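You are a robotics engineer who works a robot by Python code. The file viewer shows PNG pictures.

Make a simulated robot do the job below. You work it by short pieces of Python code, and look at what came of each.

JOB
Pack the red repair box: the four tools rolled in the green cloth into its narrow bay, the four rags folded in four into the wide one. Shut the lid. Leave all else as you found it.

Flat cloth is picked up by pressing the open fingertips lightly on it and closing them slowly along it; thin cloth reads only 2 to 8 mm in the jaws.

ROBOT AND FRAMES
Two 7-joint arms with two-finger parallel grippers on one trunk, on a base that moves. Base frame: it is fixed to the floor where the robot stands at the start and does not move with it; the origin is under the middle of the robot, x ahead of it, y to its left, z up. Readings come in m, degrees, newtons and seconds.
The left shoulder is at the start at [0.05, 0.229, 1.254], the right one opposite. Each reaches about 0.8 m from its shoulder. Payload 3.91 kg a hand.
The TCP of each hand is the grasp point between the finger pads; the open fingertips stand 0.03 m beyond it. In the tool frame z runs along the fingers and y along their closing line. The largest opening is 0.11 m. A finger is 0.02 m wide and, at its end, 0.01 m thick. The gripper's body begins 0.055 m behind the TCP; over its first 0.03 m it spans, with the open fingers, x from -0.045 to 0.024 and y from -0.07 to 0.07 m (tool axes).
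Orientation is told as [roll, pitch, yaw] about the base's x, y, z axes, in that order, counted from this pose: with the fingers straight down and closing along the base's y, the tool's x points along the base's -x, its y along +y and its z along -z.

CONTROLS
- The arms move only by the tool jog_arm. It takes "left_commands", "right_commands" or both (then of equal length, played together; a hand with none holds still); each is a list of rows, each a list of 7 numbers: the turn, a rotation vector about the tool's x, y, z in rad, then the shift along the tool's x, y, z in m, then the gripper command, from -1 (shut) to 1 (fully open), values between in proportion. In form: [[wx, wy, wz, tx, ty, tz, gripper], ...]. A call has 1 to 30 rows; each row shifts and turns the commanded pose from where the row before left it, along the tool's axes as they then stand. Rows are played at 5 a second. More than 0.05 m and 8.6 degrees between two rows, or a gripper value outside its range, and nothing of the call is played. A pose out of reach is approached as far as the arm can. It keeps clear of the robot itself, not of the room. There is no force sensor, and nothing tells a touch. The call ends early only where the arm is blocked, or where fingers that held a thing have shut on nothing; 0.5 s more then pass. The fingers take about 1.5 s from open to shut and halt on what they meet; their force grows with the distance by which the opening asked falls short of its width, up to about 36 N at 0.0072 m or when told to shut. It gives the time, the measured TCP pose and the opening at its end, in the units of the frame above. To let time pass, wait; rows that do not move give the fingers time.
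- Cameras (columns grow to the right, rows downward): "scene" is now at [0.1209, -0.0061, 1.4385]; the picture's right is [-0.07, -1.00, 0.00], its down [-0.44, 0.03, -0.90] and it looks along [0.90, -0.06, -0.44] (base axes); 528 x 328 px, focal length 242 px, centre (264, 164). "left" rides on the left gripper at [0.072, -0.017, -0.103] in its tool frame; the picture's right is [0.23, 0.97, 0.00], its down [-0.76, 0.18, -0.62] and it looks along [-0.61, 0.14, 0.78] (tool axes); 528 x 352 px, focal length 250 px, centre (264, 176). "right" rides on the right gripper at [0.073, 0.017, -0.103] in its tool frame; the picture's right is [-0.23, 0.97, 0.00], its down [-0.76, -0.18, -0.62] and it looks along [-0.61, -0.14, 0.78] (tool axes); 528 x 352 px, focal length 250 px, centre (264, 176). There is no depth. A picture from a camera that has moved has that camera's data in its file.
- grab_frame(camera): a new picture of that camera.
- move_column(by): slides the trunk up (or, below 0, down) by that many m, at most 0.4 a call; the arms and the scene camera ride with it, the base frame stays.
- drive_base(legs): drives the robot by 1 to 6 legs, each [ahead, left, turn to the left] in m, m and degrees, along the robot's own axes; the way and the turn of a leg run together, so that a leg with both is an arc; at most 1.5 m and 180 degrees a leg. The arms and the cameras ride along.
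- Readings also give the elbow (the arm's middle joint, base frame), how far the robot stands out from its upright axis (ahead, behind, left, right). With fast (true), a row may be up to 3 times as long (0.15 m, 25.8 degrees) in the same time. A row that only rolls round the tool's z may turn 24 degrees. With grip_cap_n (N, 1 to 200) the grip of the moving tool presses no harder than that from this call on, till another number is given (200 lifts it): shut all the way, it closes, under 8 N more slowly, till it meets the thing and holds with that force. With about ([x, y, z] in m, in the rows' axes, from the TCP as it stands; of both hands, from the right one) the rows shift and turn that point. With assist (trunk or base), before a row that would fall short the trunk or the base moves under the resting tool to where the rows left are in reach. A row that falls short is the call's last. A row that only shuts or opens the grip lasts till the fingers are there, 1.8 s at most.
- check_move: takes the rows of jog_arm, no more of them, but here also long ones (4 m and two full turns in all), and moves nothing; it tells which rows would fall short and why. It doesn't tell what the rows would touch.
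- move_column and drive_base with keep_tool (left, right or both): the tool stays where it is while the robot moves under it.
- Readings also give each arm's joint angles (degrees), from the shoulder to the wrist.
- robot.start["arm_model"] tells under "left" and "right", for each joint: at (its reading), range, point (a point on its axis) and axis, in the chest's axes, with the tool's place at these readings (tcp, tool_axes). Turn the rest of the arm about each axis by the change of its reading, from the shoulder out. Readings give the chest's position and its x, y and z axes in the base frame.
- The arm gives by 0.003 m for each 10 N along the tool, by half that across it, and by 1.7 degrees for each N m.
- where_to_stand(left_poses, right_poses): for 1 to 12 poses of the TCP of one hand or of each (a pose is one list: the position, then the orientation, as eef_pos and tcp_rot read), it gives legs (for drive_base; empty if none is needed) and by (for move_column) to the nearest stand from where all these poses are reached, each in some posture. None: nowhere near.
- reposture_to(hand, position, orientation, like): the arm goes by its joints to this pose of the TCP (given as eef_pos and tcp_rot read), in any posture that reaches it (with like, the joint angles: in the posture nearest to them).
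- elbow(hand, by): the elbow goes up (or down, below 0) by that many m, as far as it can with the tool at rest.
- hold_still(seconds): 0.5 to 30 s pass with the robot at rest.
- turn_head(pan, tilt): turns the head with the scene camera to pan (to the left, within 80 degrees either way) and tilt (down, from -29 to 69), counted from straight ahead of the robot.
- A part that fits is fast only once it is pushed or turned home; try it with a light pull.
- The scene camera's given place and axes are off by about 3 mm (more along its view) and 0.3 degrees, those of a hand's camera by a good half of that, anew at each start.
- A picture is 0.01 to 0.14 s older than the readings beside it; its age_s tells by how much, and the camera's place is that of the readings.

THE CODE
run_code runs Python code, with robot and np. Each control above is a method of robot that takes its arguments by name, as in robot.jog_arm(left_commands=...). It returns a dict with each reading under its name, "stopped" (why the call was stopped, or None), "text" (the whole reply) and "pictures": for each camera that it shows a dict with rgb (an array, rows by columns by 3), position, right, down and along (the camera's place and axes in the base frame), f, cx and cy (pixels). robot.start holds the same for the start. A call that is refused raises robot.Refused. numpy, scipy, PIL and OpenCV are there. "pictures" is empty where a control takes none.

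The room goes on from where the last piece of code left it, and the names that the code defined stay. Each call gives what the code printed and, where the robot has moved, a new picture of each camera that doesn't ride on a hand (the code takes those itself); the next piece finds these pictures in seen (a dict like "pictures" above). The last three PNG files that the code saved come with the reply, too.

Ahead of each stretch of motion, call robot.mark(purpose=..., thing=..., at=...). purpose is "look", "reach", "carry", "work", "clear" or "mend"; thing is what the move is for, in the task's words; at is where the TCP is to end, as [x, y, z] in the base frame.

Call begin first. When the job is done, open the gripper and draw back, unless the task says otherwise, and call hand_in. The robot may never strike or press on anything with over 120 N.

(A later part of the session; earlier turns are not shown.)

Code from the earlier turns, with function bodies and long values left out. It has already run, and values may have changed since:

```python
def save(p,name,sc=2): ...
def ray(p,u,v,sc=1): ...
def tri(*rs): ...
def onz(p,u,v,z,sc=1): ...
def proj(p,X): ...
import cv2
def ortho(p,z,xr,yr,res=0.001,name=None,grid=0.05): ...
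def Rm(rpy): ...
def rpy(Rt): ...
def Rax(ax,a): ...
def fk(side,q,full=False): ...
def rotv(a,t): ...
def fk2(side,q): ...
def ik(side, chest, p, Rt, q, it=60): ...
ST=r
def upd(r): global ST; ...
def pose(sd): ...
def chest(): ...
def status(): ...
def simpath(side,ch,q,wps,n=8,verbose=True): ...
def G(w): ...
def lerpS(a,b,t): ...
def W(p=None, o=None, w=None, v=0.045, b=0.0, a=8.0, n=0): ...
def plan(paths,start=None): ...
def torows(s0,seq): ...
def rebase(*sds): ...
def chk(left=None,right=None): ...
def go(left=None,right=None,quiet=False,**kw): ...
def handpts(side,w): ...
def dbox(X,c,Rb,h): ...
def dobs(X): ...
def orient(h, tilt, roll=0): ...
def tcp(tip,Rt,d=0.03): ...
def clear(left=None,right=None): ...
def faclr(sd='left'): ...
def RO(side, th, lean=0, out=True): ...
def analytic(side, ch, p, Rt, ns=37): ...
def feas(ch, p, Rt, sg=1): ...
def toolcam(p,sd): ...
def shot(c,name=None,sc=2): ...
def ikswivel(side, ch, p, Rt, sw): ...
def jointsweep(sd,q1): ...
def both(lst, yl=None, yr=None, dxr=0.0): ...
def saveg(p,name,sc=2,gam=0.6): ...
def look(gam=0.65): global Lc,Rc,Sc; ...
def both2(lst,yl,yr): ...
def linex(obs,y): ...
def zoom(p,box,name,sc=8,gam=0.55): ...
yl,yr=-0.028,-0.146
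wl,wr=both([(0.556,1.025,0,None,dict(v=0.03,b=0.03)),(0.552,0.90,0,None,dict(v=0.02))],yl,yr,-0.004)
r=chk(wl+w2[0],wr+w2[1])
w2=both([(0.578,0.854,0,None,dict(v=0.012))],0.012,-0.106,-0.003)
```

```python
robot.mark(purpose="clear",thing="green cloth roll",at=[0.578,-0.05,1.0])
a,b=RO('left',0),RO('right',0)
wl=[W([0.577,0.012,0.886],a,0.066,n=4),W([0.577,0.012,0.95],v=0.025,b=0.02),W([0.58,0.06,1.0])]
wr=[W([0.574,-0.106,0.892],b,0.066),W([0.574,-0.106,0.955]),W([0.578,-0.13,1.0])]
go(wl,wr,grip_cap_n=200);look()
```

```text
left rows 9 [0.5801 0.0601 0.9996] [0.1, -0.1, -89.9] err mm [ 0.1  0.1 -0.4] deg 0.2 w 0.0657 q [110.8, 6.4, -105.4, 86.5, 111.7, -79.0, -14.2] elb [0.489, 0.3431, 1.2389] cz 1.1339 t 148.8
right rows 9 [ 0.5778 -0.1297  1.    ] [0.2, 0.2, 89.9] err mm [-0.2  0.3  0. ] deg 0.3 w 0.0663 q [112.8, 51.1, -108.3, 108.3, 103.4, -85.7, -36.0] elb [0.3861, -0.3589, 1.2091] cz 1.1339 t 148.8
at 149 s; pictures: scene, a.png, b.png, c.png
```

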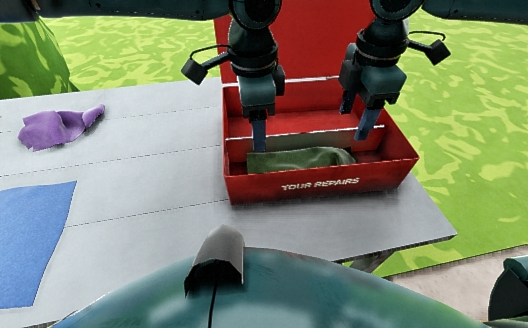

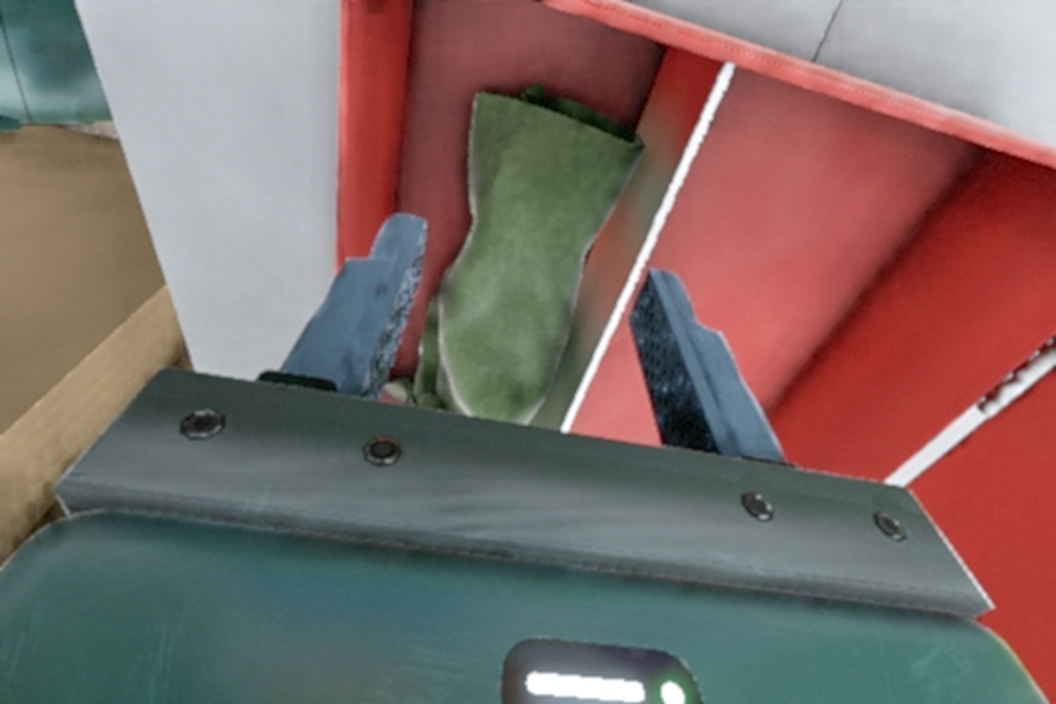

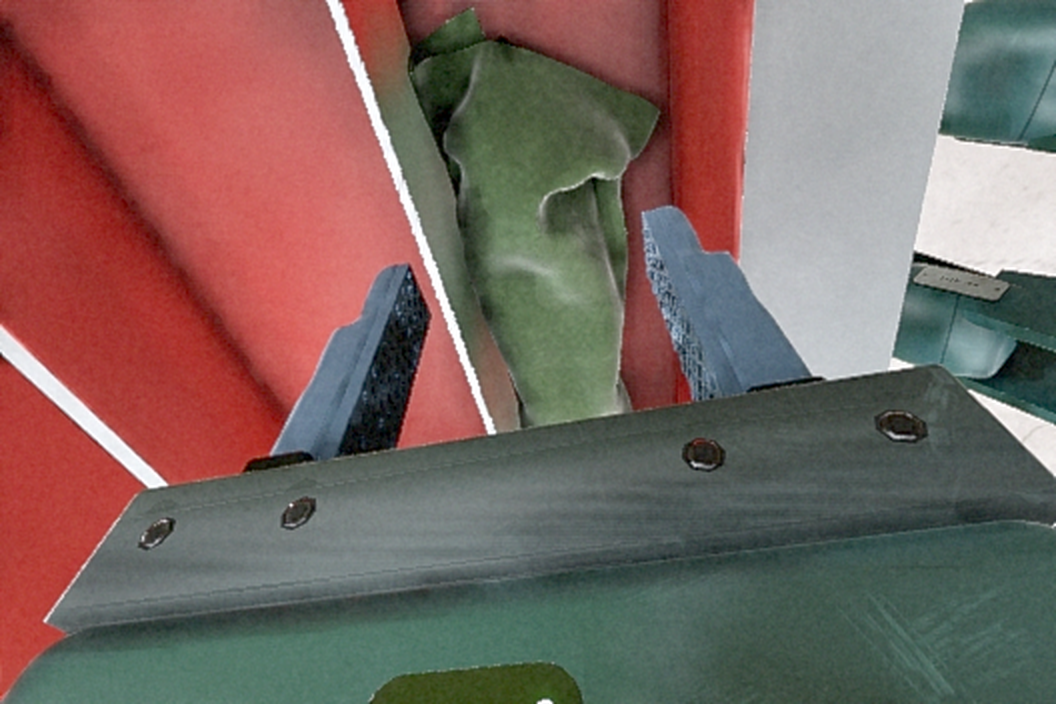

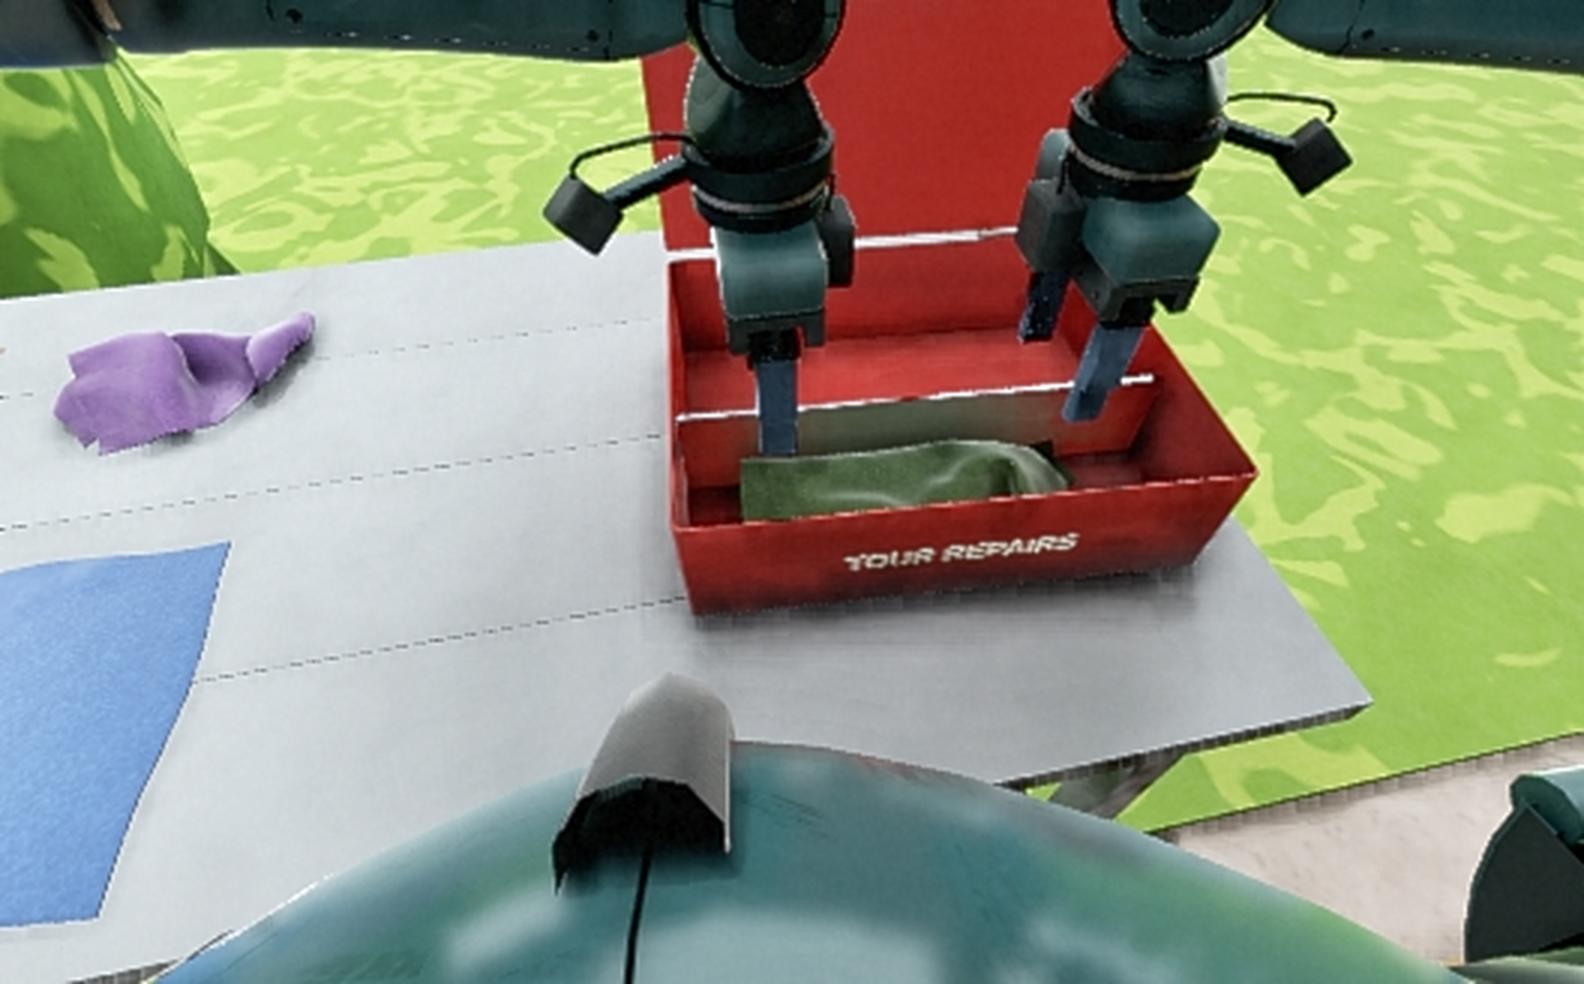

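```python
def avg(c,n=6):
    ps=[shot(c) for _ in range(n)];p=dict(ps[0]);p['rgb']=np.mean([q['rgb'].astype(float) for q in ps],0).astype('u1');return p
Rc=avg('right');Lc=avg('left')
zoom(Rc,(180,0,360,220),'a.png',5,0.6);zoom(Lc,(170,20,340,220),'b.png',5,0.6)
for uv in((472,8),(500,38),(659,105),(412,55),(600,178)): print(onz(Rc,*uv,0.848,2))
print(onz(Lc,476,93,0.85,2),onz(Lc,643,143,0.855,2))
```

```text
[ 0.5869 -0.1874  0.848 ]
[ 0.5784 -0.1745  0.848 ]
[ 0.5138 -0.1321  0.848 ]
[ 0.6174 -0.1772  0.848 ]
[ 0.5452 -0.1049  0.848 ]
[0.5486 0.0806 0.85  ] [0.6295 0.0786 0.855 ]
at 149 s; pictures: a.png, b.png
```

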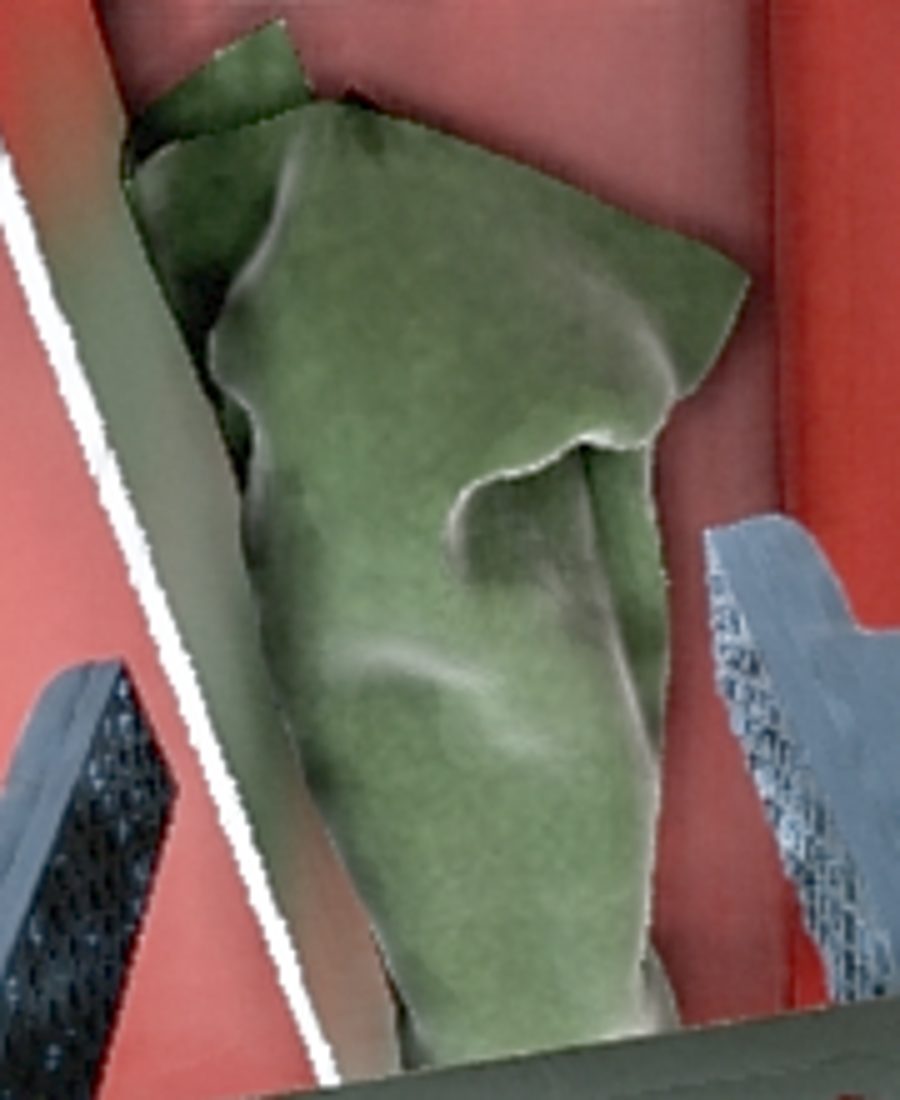

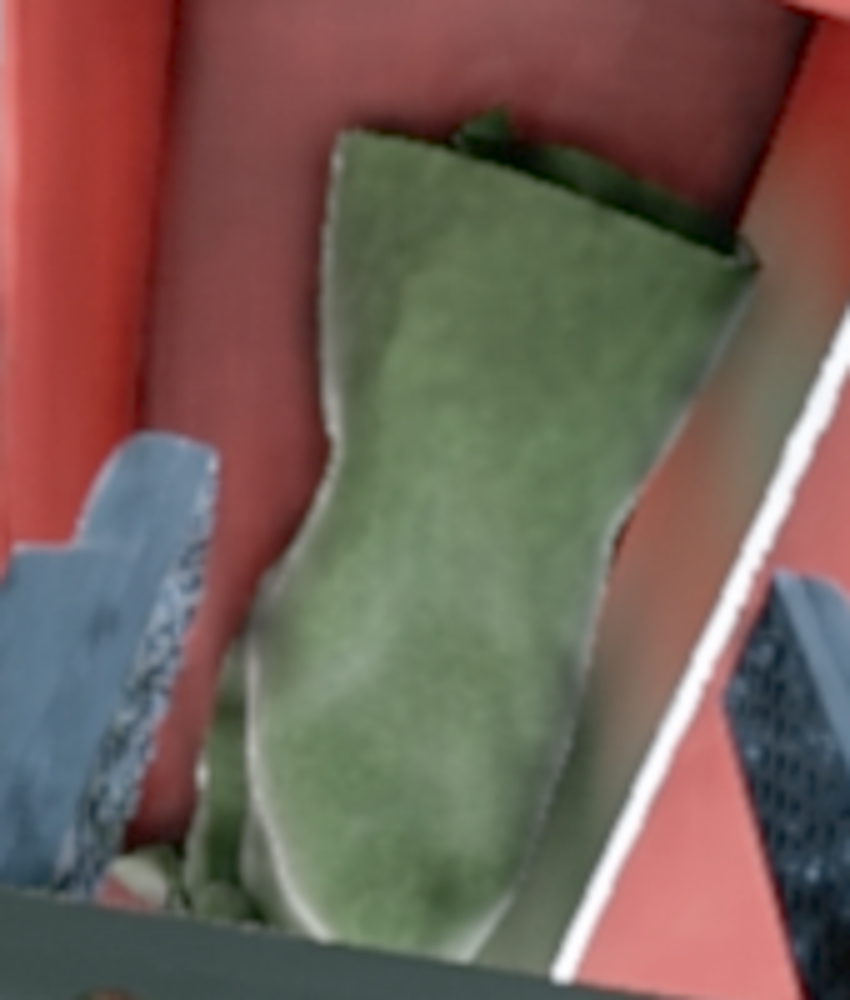

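```python
robot.mark(purpose="reach",thing="blue rag",at=[0.40,0.58,0.87])
r=robot.drive_base(legs=[[-0.016,0.46,0]]);upd(r);rebase();status()
look()
ortho(Sc,0.841,(0.3,1.0),(0.1,1.05),res=0.0007,name='a.png');ortho(Lc,0.841,(0.3,1.0),(0.1,1.05),res=0.0007,name='b.png');
```

```text
left [0.5686, 0.5176, 0.9997] [0.1, -0.1, -90.0] w 0.0657 q [110.8, 6.4, -105.4, 86.6, 111.7, -79.0, -14.1] elb [0.478, 0.801, 1.239]
right [0.5656, 0.3286, 0.9989] [0.2, 0.2, 89.7] w 0.0663 q [112.7, 51.1, -108.3, 108.4, 103.3, -85.6, -35.9] elb [0.374, 0.0991, 1.209]
base [0.1322, 0.5589, -0.3] chest [0.1335, 0.5599, 1.1339] t 153.4 stopped None
at 153 s; pictures: scene, c.png, a.png, b.png
```

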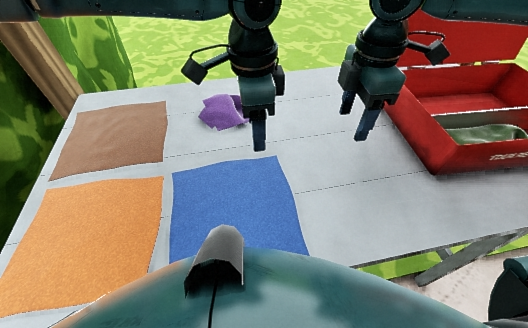

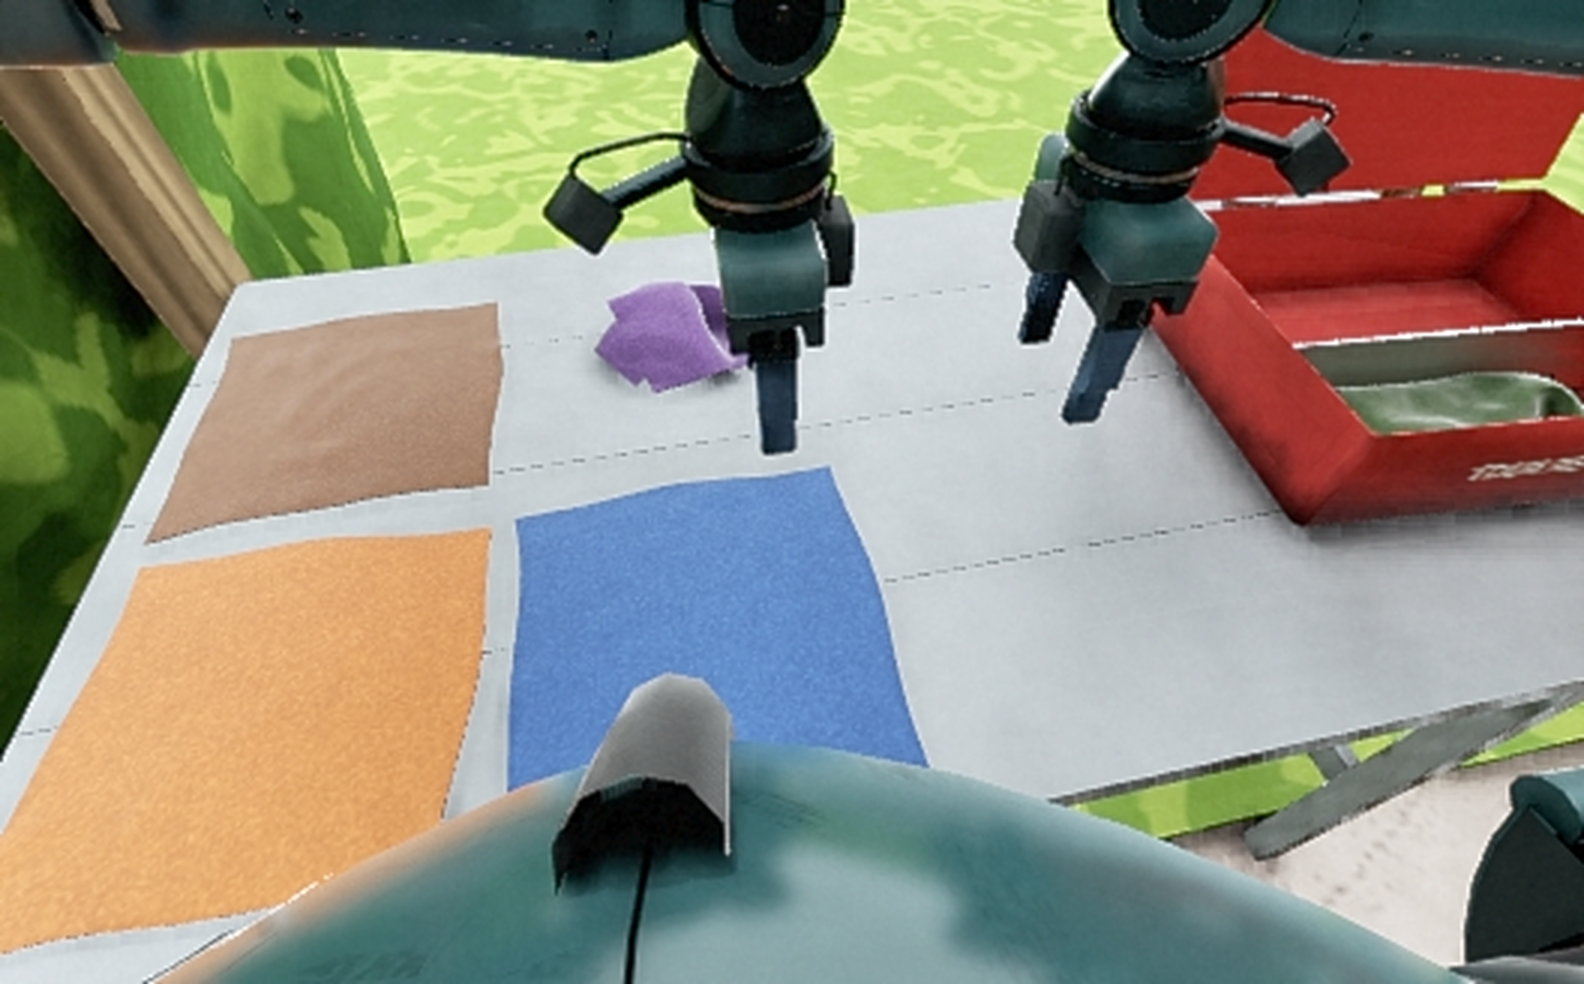

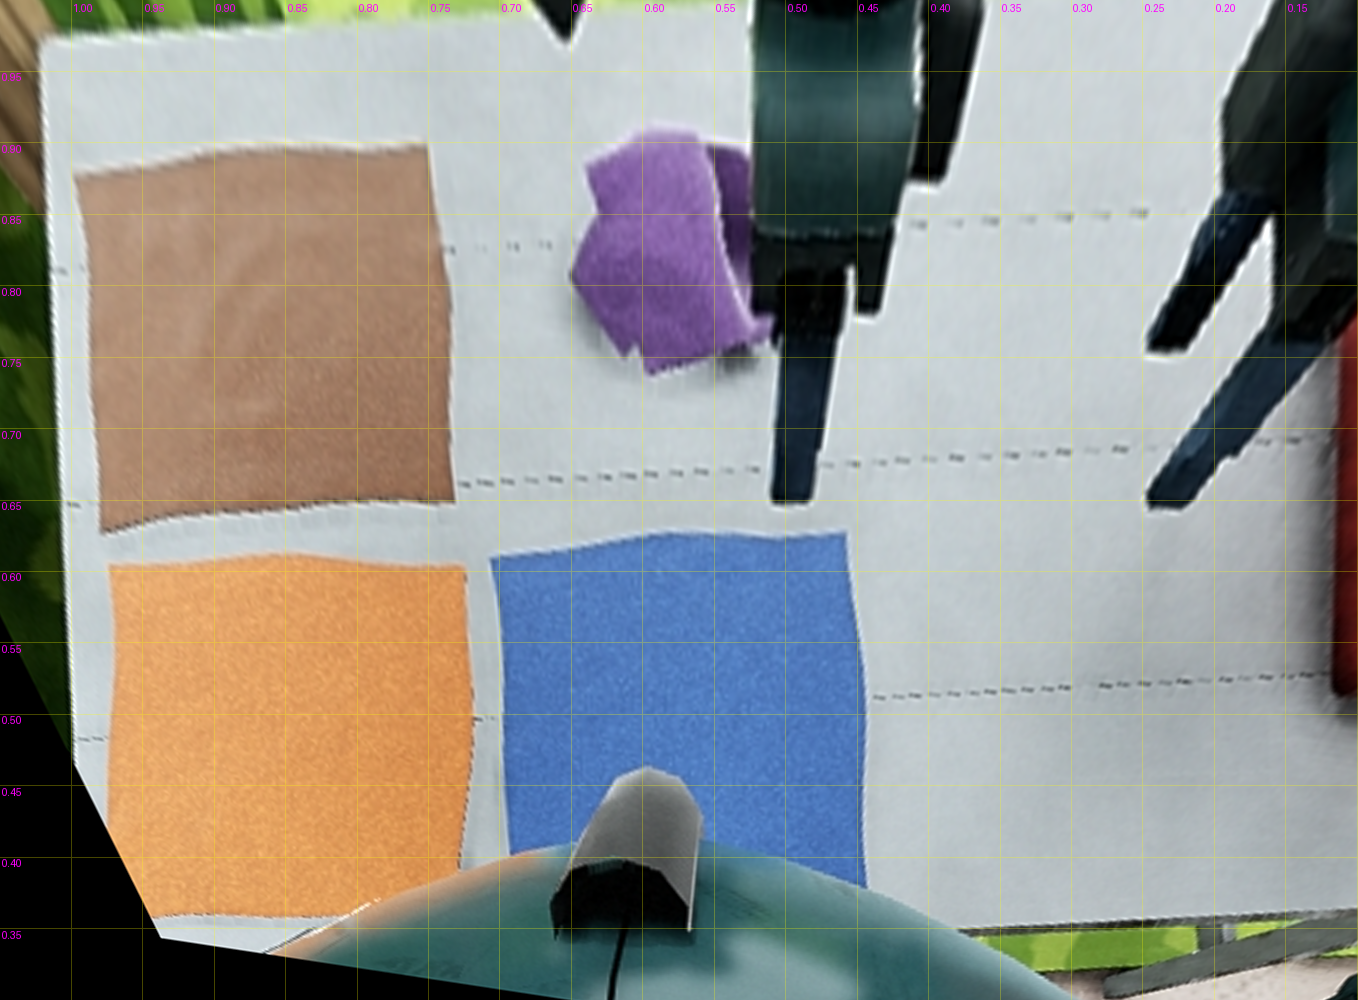

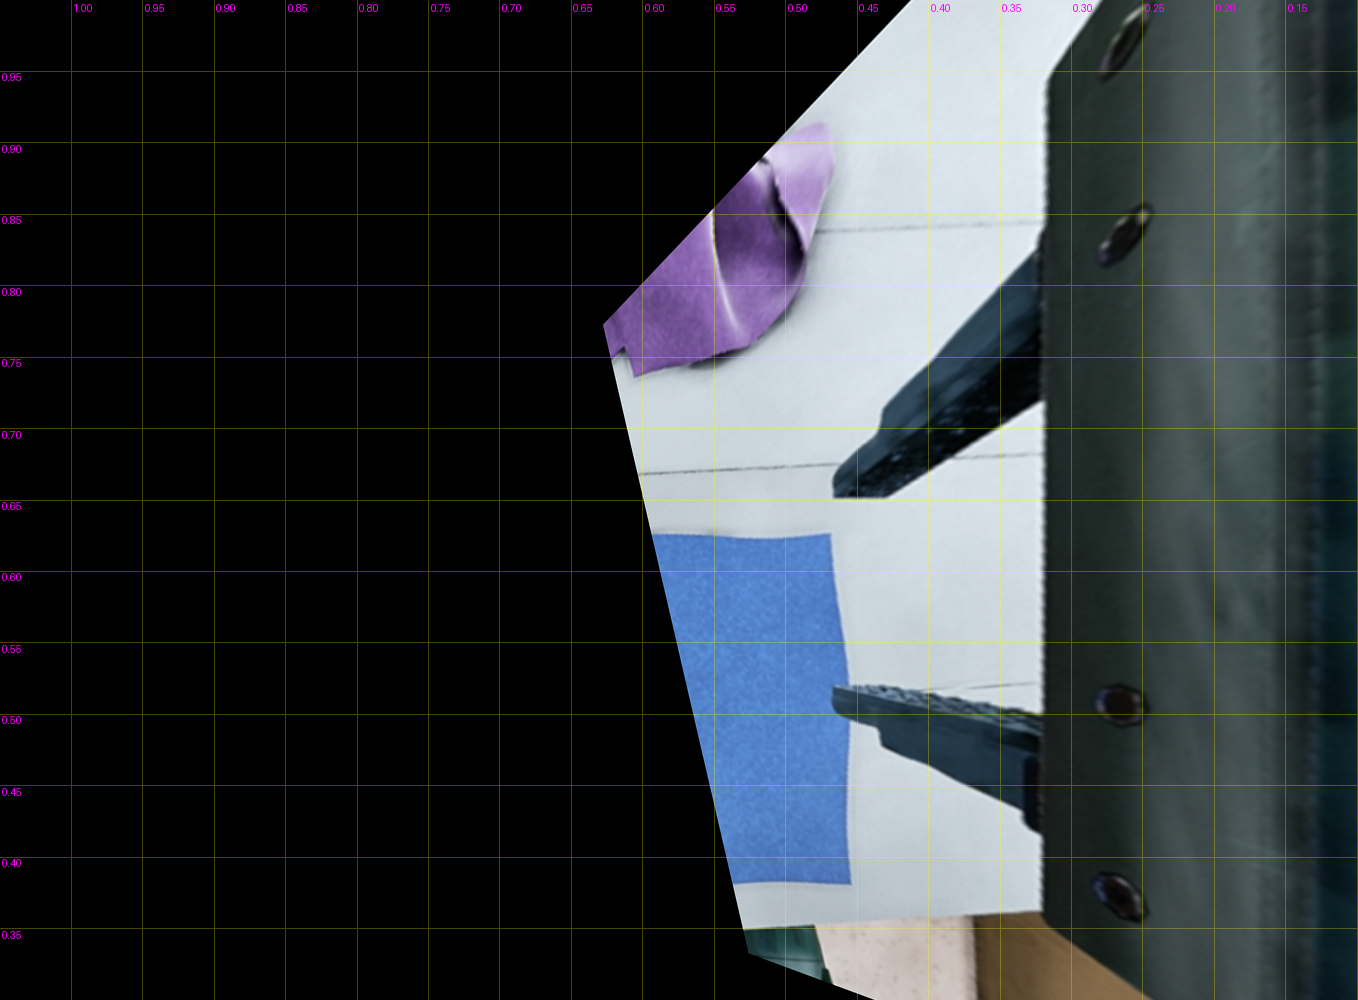

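```python
def sample(p,X):
    uv=np.array([proj(p,x) for x in X],'f4');im=cv2.remap(np.ascontiguousarray(p['rgb']),uv[None,:,0],uv[None,:,1],cv2.INTER_LINEAR)[0].astype(float)
    ok=(uv[:,0]>0)&(uv[:,0]<527)&(uv[:,1]>0)&(uv[:,1]<p['rgb'].shape[0]-1);return im,ok
def edge(p,a,b,z=0.841):
    # a outside the cloth, b inside; returns crossing
    t=np.linspace(0,1,161);X=np.c_[a[0]+(b[0]-a[0])*t,a[1]+(b[1]-a[1])*t,np.full_like(t,z)]
    im,ok=sample(p,X);ch_=im/(im.sum(1,keepdims=True)+1);c0,c1=ch_[:12].mean(0),ch_[-12:].mean(0);s_=(ch_-c0)@(c1-c0)/((c1-c0)@(c1-c0)+1e-9)
    i=int(np.argmax(np.convolve(s_,np.ones(5)/5,'same')>0.5))
    if not ok.all() or np.linalg.norm(c1-c0)<0.03: print('edge? contrast %.3f inview %s'%(np.linalg.norm(c1-c0),ok.all()))
    return X[i,:2].round(4)
yl,yr=0.662,0.496
wl,wr=both2([((0.43,0.93),(0.44,0.93),0,0.033,dict(b=0.03)),((0.398,0.885),(0.406,0.885),0,0.033,dict())],yl,yr)
r=chk(wl,wr)
if 'every row' in r['text']:
    go(wl,wr);look()
    print('L near',edge(Lc,(0.355,yl+0.005),(0.40,yl+0.005)),'far',edge(Lc,(0.66,0.62),(0.59,0.62)),'side',edge(Lc,(0.39,0.718),(0.39,0.68)))
    print('R near',edge(Rc,(0.36,yr-0.005),(0.41,yr-0.005)),'far',edge(Rc,(0.66,0.54),(0.59,0.54)),'side',edge(Rc,(0.40,0.435),(0.40,0.48)))
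```

```text
rows 6 | every row is in reach
left rows 6 [0.3985 0.6622 0.9153] [0.2, -0.2, -90.2] err mm [0.5 0.2 0.3] deg 0.3 w 0.0332 q [111.6, 31.9, -117.1, 139.6, 90.4, -66.3, 13.9] elb [0.4439, 0.935, 1.2251] cz 1.1336 t 155.7
right rows 6 [0.4066 0.4953 0.9164] [-0.1, -0.2, 89.7] err mm [ 0.6 -0.7  1.4] deg 0.4 w 0.0338 q [105.5, 24.6, -109.8, 133.0, 91.4, -70.7, 15.4] elb [0.4599, 0.2158, 1.204] cz 1.1336 t 155.7
L near [0.3646 0.667 ] far [0.6176 0.62  ] side [0.39   0.6971]
R near [0.3759 0.491 ] far [0.6193 0.54  ] side [0.4    0.4479]
at 156 s; pictures: scene, a.png, b.png, c.png
```

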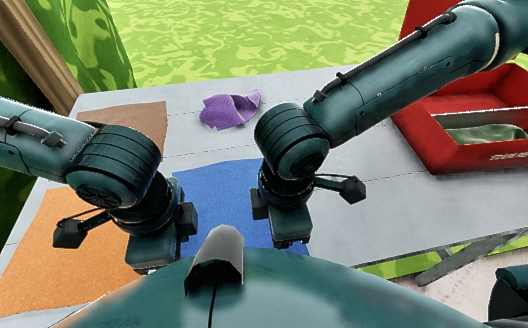

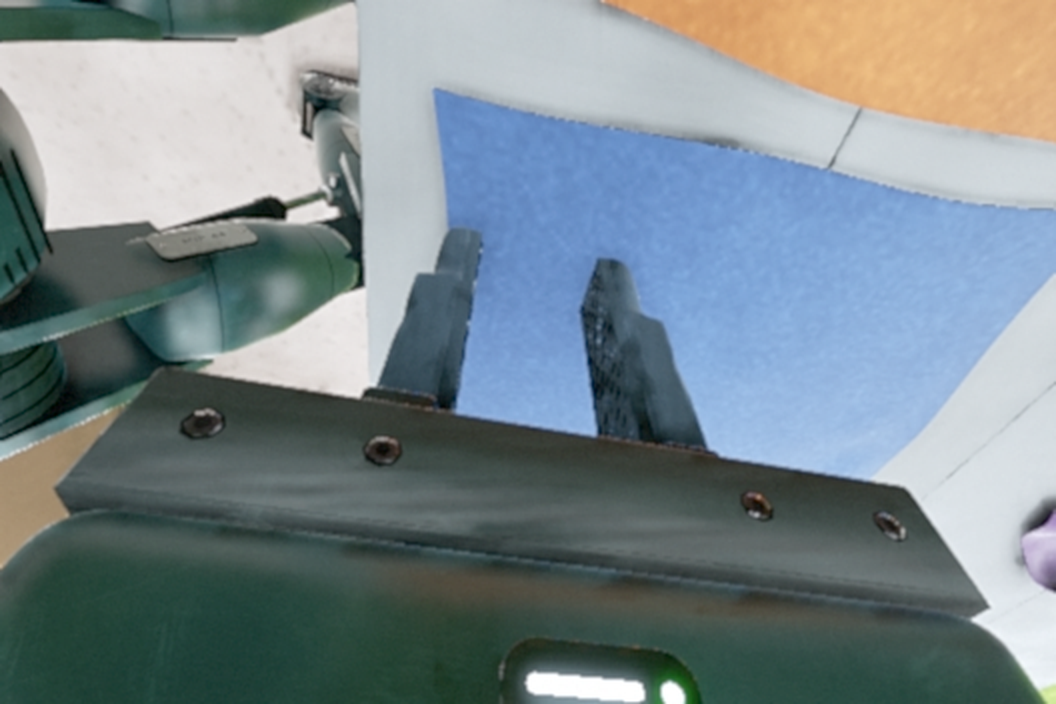

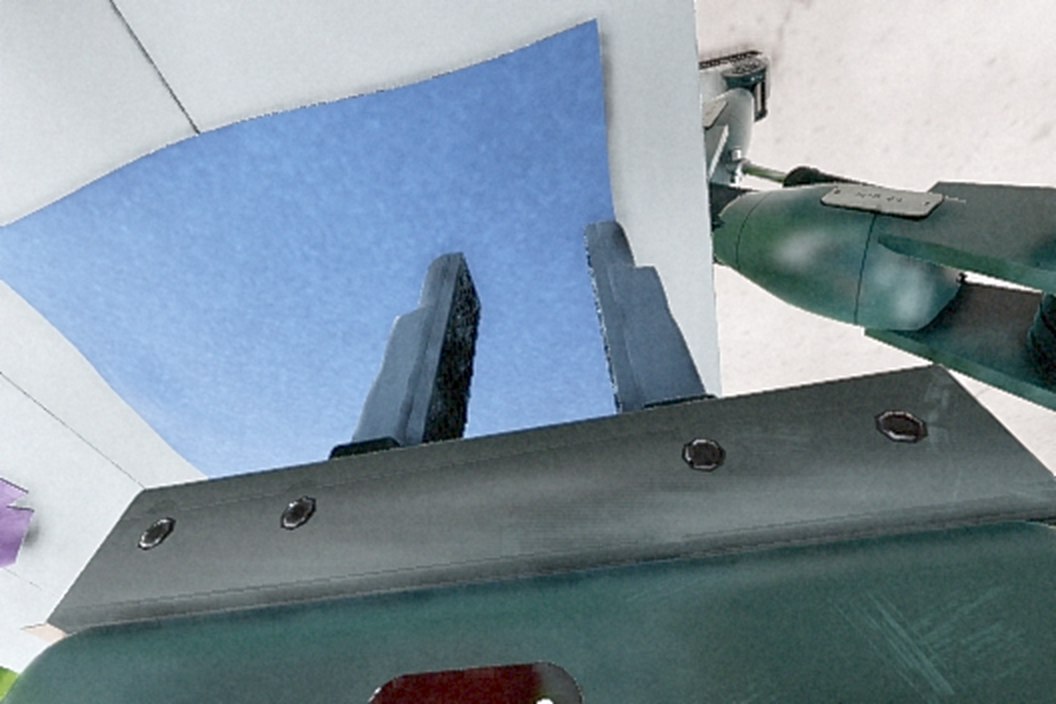

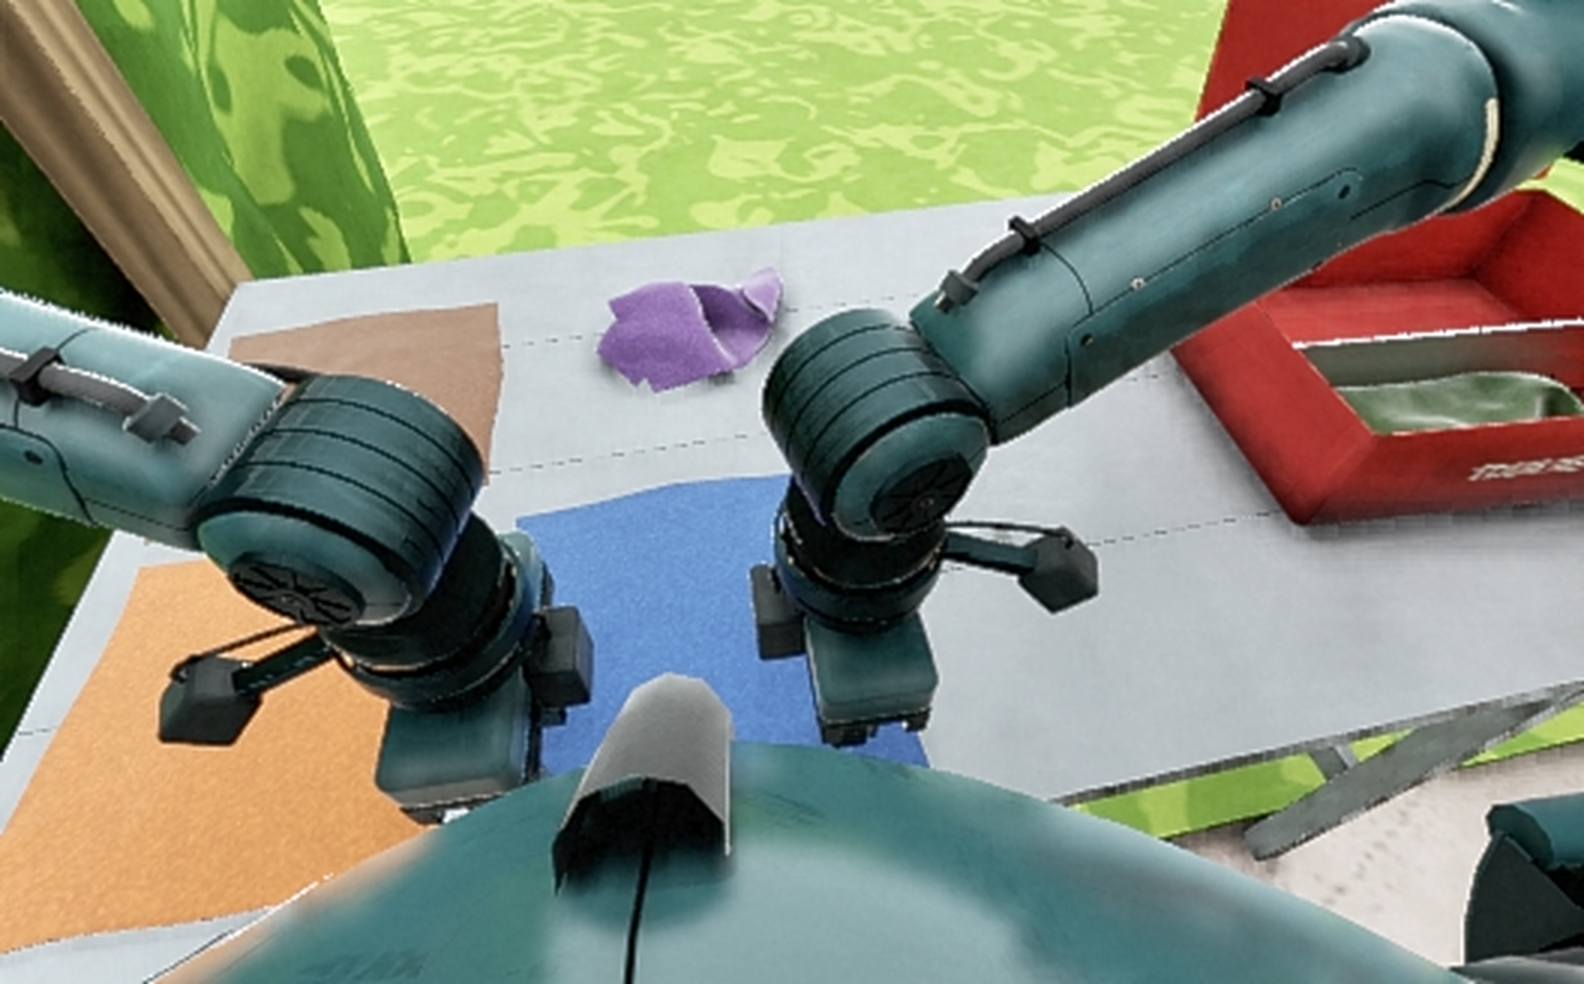

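```python
def pinch2(xl,xr,yl,yr,zl=0.8686,zr=0.8688,shift=0.014,w=0.033):
    a,b=RO('left',0),RO('right',0)
    go([W([xl,yl,0.878],a,w,v=0.015,b=0.003),W([xl,yl,zl],v=0.005)],[W([xr,yr,0.878],b,w),W([xr,yr,zr])],grip_cap_n=200)
    go([W([xl+shift*0.6,yl,zl],w=0.013,n=5),W([xl+shift,yl,zl],w=0.0,n=1)],[W([xr+shift*0.6,yr,zr],w=0.013),W([xr+shift,yr,zr],w=0.0)],grip_cap_n=20)
    return ST['left_grip_width'],ST['right_grip_width']
robot.mark(purpose="work",thing="blue rag: first fold",at=[0.575,0.59,0.88])
print(pinch2(0.390,0.400,yl,yr));look()
```

```text
left rows 5 [0.391  0.6625 0.8704] [0.2, -0.2, -90.2] err mm [1.  0.5 1.8] deg 0.3 w 0.0332 q [105.6, 28.9, -123.0, 139.0, 79.4, -63.1, 19.1] elb [0.4589, 0.9209, 1.1991] cz 1.1342 t 157.0
right rows 5 [0.4003 0.4959 0.871 ] [-0.1, -0.2, 89.8] err mm [ 0.3 -0.1  2.2] deg 0.3 w 0.0338 q [100.5, 22.0, -115.9, 132.2, 82.3, -67.2, 19.1] elb [0.4701, 0.228, 1.1791] cz 1.1342 t 157.0
left rows 6 [0.4041 0.662  0.8703] [-0.1, 0.0, -90.1] err mm [0.1 0.  1.7] deg 0.1 w 0.0 q [105.7, 29.5, -122.8, 136.5, 81.5, -63.0, 15.6] elb [0.458, 0.924, 1.199] cz 1.1337 t 158.8
right rows 6 [0.4146 0.4956 0.8707] [0.1, 0.0, 89.9] err mm [ 0.6 -0.4  1.9] deg 0.1 w 0.0 q [100.5, 22.7, -115.7, 129.7, 83.8, -67.2, 15.4] elb [0.4692, 0.2241, 1.1789] cz 1.1337 t 158.8
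(0.0, 0.0)
at 159 s; pictures: scene, a.png, b.png, c.png
```

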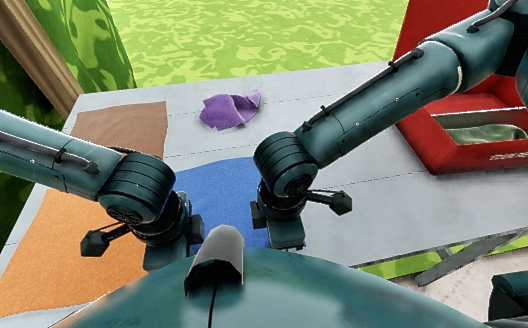

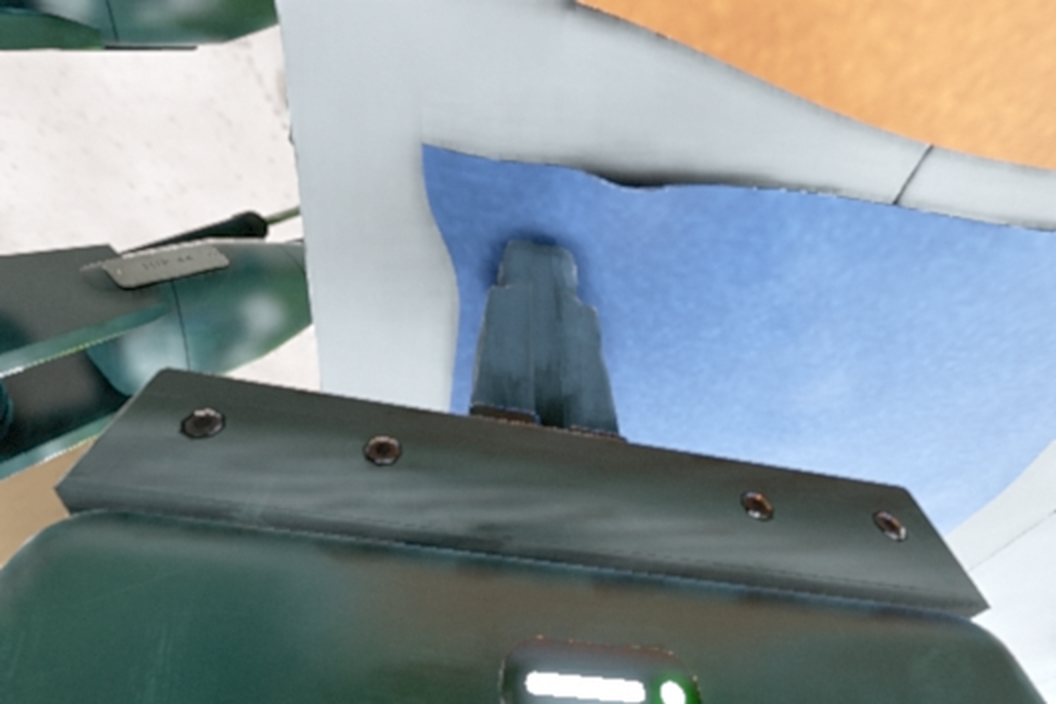

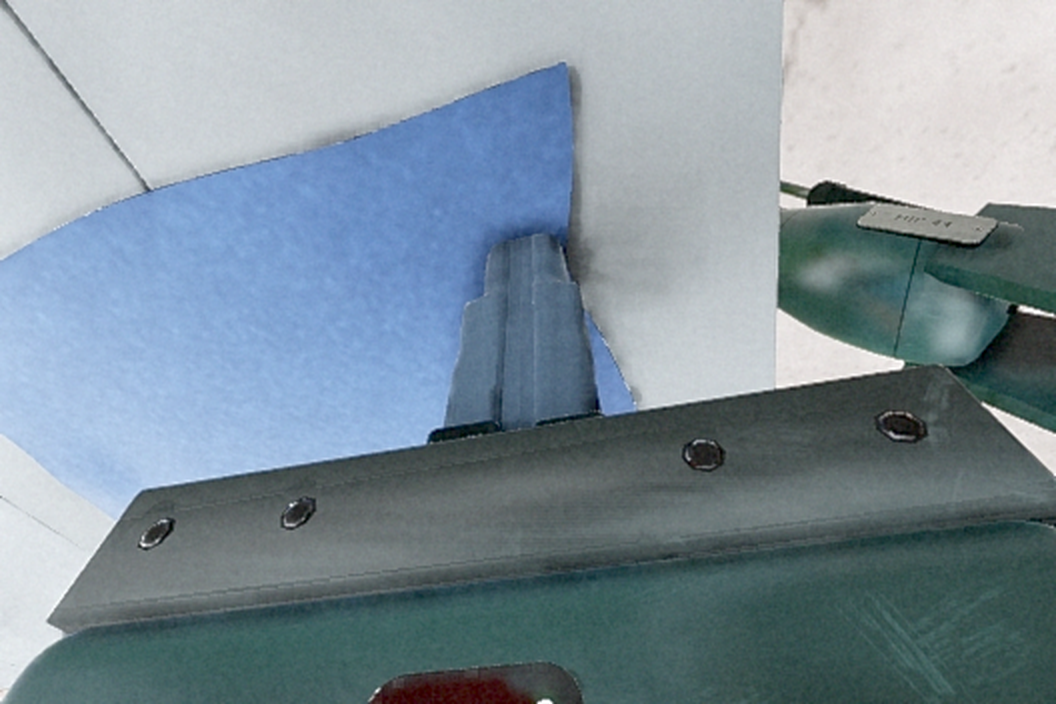

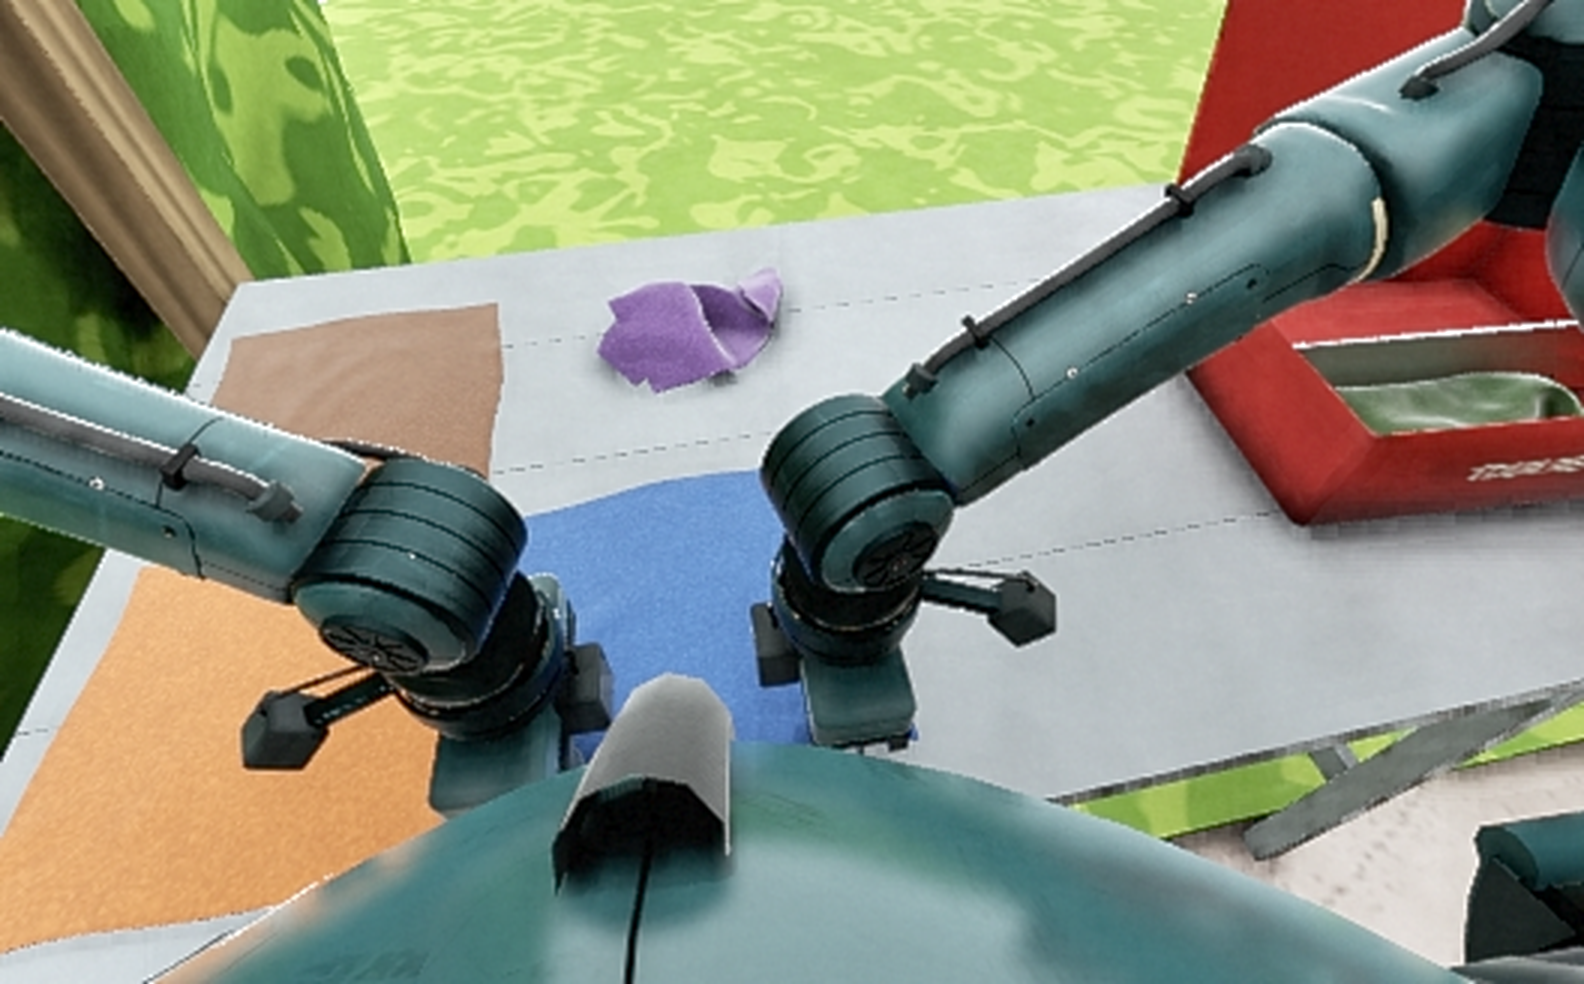

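```python
robot.mark(purpose="mend",thing="blue rag: pinch it on its midline",at=[0.497,0.585,0.868])
yl,yr=0.660,0.502
wl,wr=both2([((0.406,0.865),(0.416,0.865),0,0.015,dict(v=0.02,b=0.012)),((0.492,0.885),(0.50,0.885),0,0.06,dict(v=0.025))],yl,yr)
go(wl,wr,grip_cap_n=200);look()
print('L near',edge(Lc,(0.35,yl+0.005),(0.40,yl+0.005)),'far',edge(Lc,(0.65,yl+0.005),(0.59,yl+0.005)),'side',edge(Lc,(0.49,0.718),(0.49,0.68)))
print('R near',edge(Rc,(0.36,yr-0.005),(0.42,yr-0.005)),'far',edge(Rc,(0.66,yr-0.005),(0.59,yr-0.005)),'side',edge(Rc,(0.50,0.44),(0.50,0.48)))
```

```text
left rows 5 [0.4925 0.6603 0.9142] [0.2, 0.1, -90.1] err mm [ 0.5  0.3 -0.8] deg 0.2 w 0.0598 q [110.3, 31.8, -117.9, 121.4, 96.6, -67.1, -5.4] elb [0.4471, 0.9339, 1.2189] cz 1.133 t 160.8
right rows 5 [0.5    0.5019 0.9153] [0.1, 0.1, 89.9] err mm [ 0.  -0.1  0.3] deg 0.2 w 0.0601 q [104.4, 24.0, -110.5, 114.5, 96.4, -71.6, -3.4] elb [0.463, 0.2189, 1.1979] cz 1.133 t 160.8
L near [0.3734 0.665 ] far [0.6129 0.665 ] side [0.49   0.7078]
R near [0.3938 0.497 ] far [0.6298 0.497 ] side [0.5    0.4515]
at 161 s; pictures: scene, a.png, b.png, c.png
```

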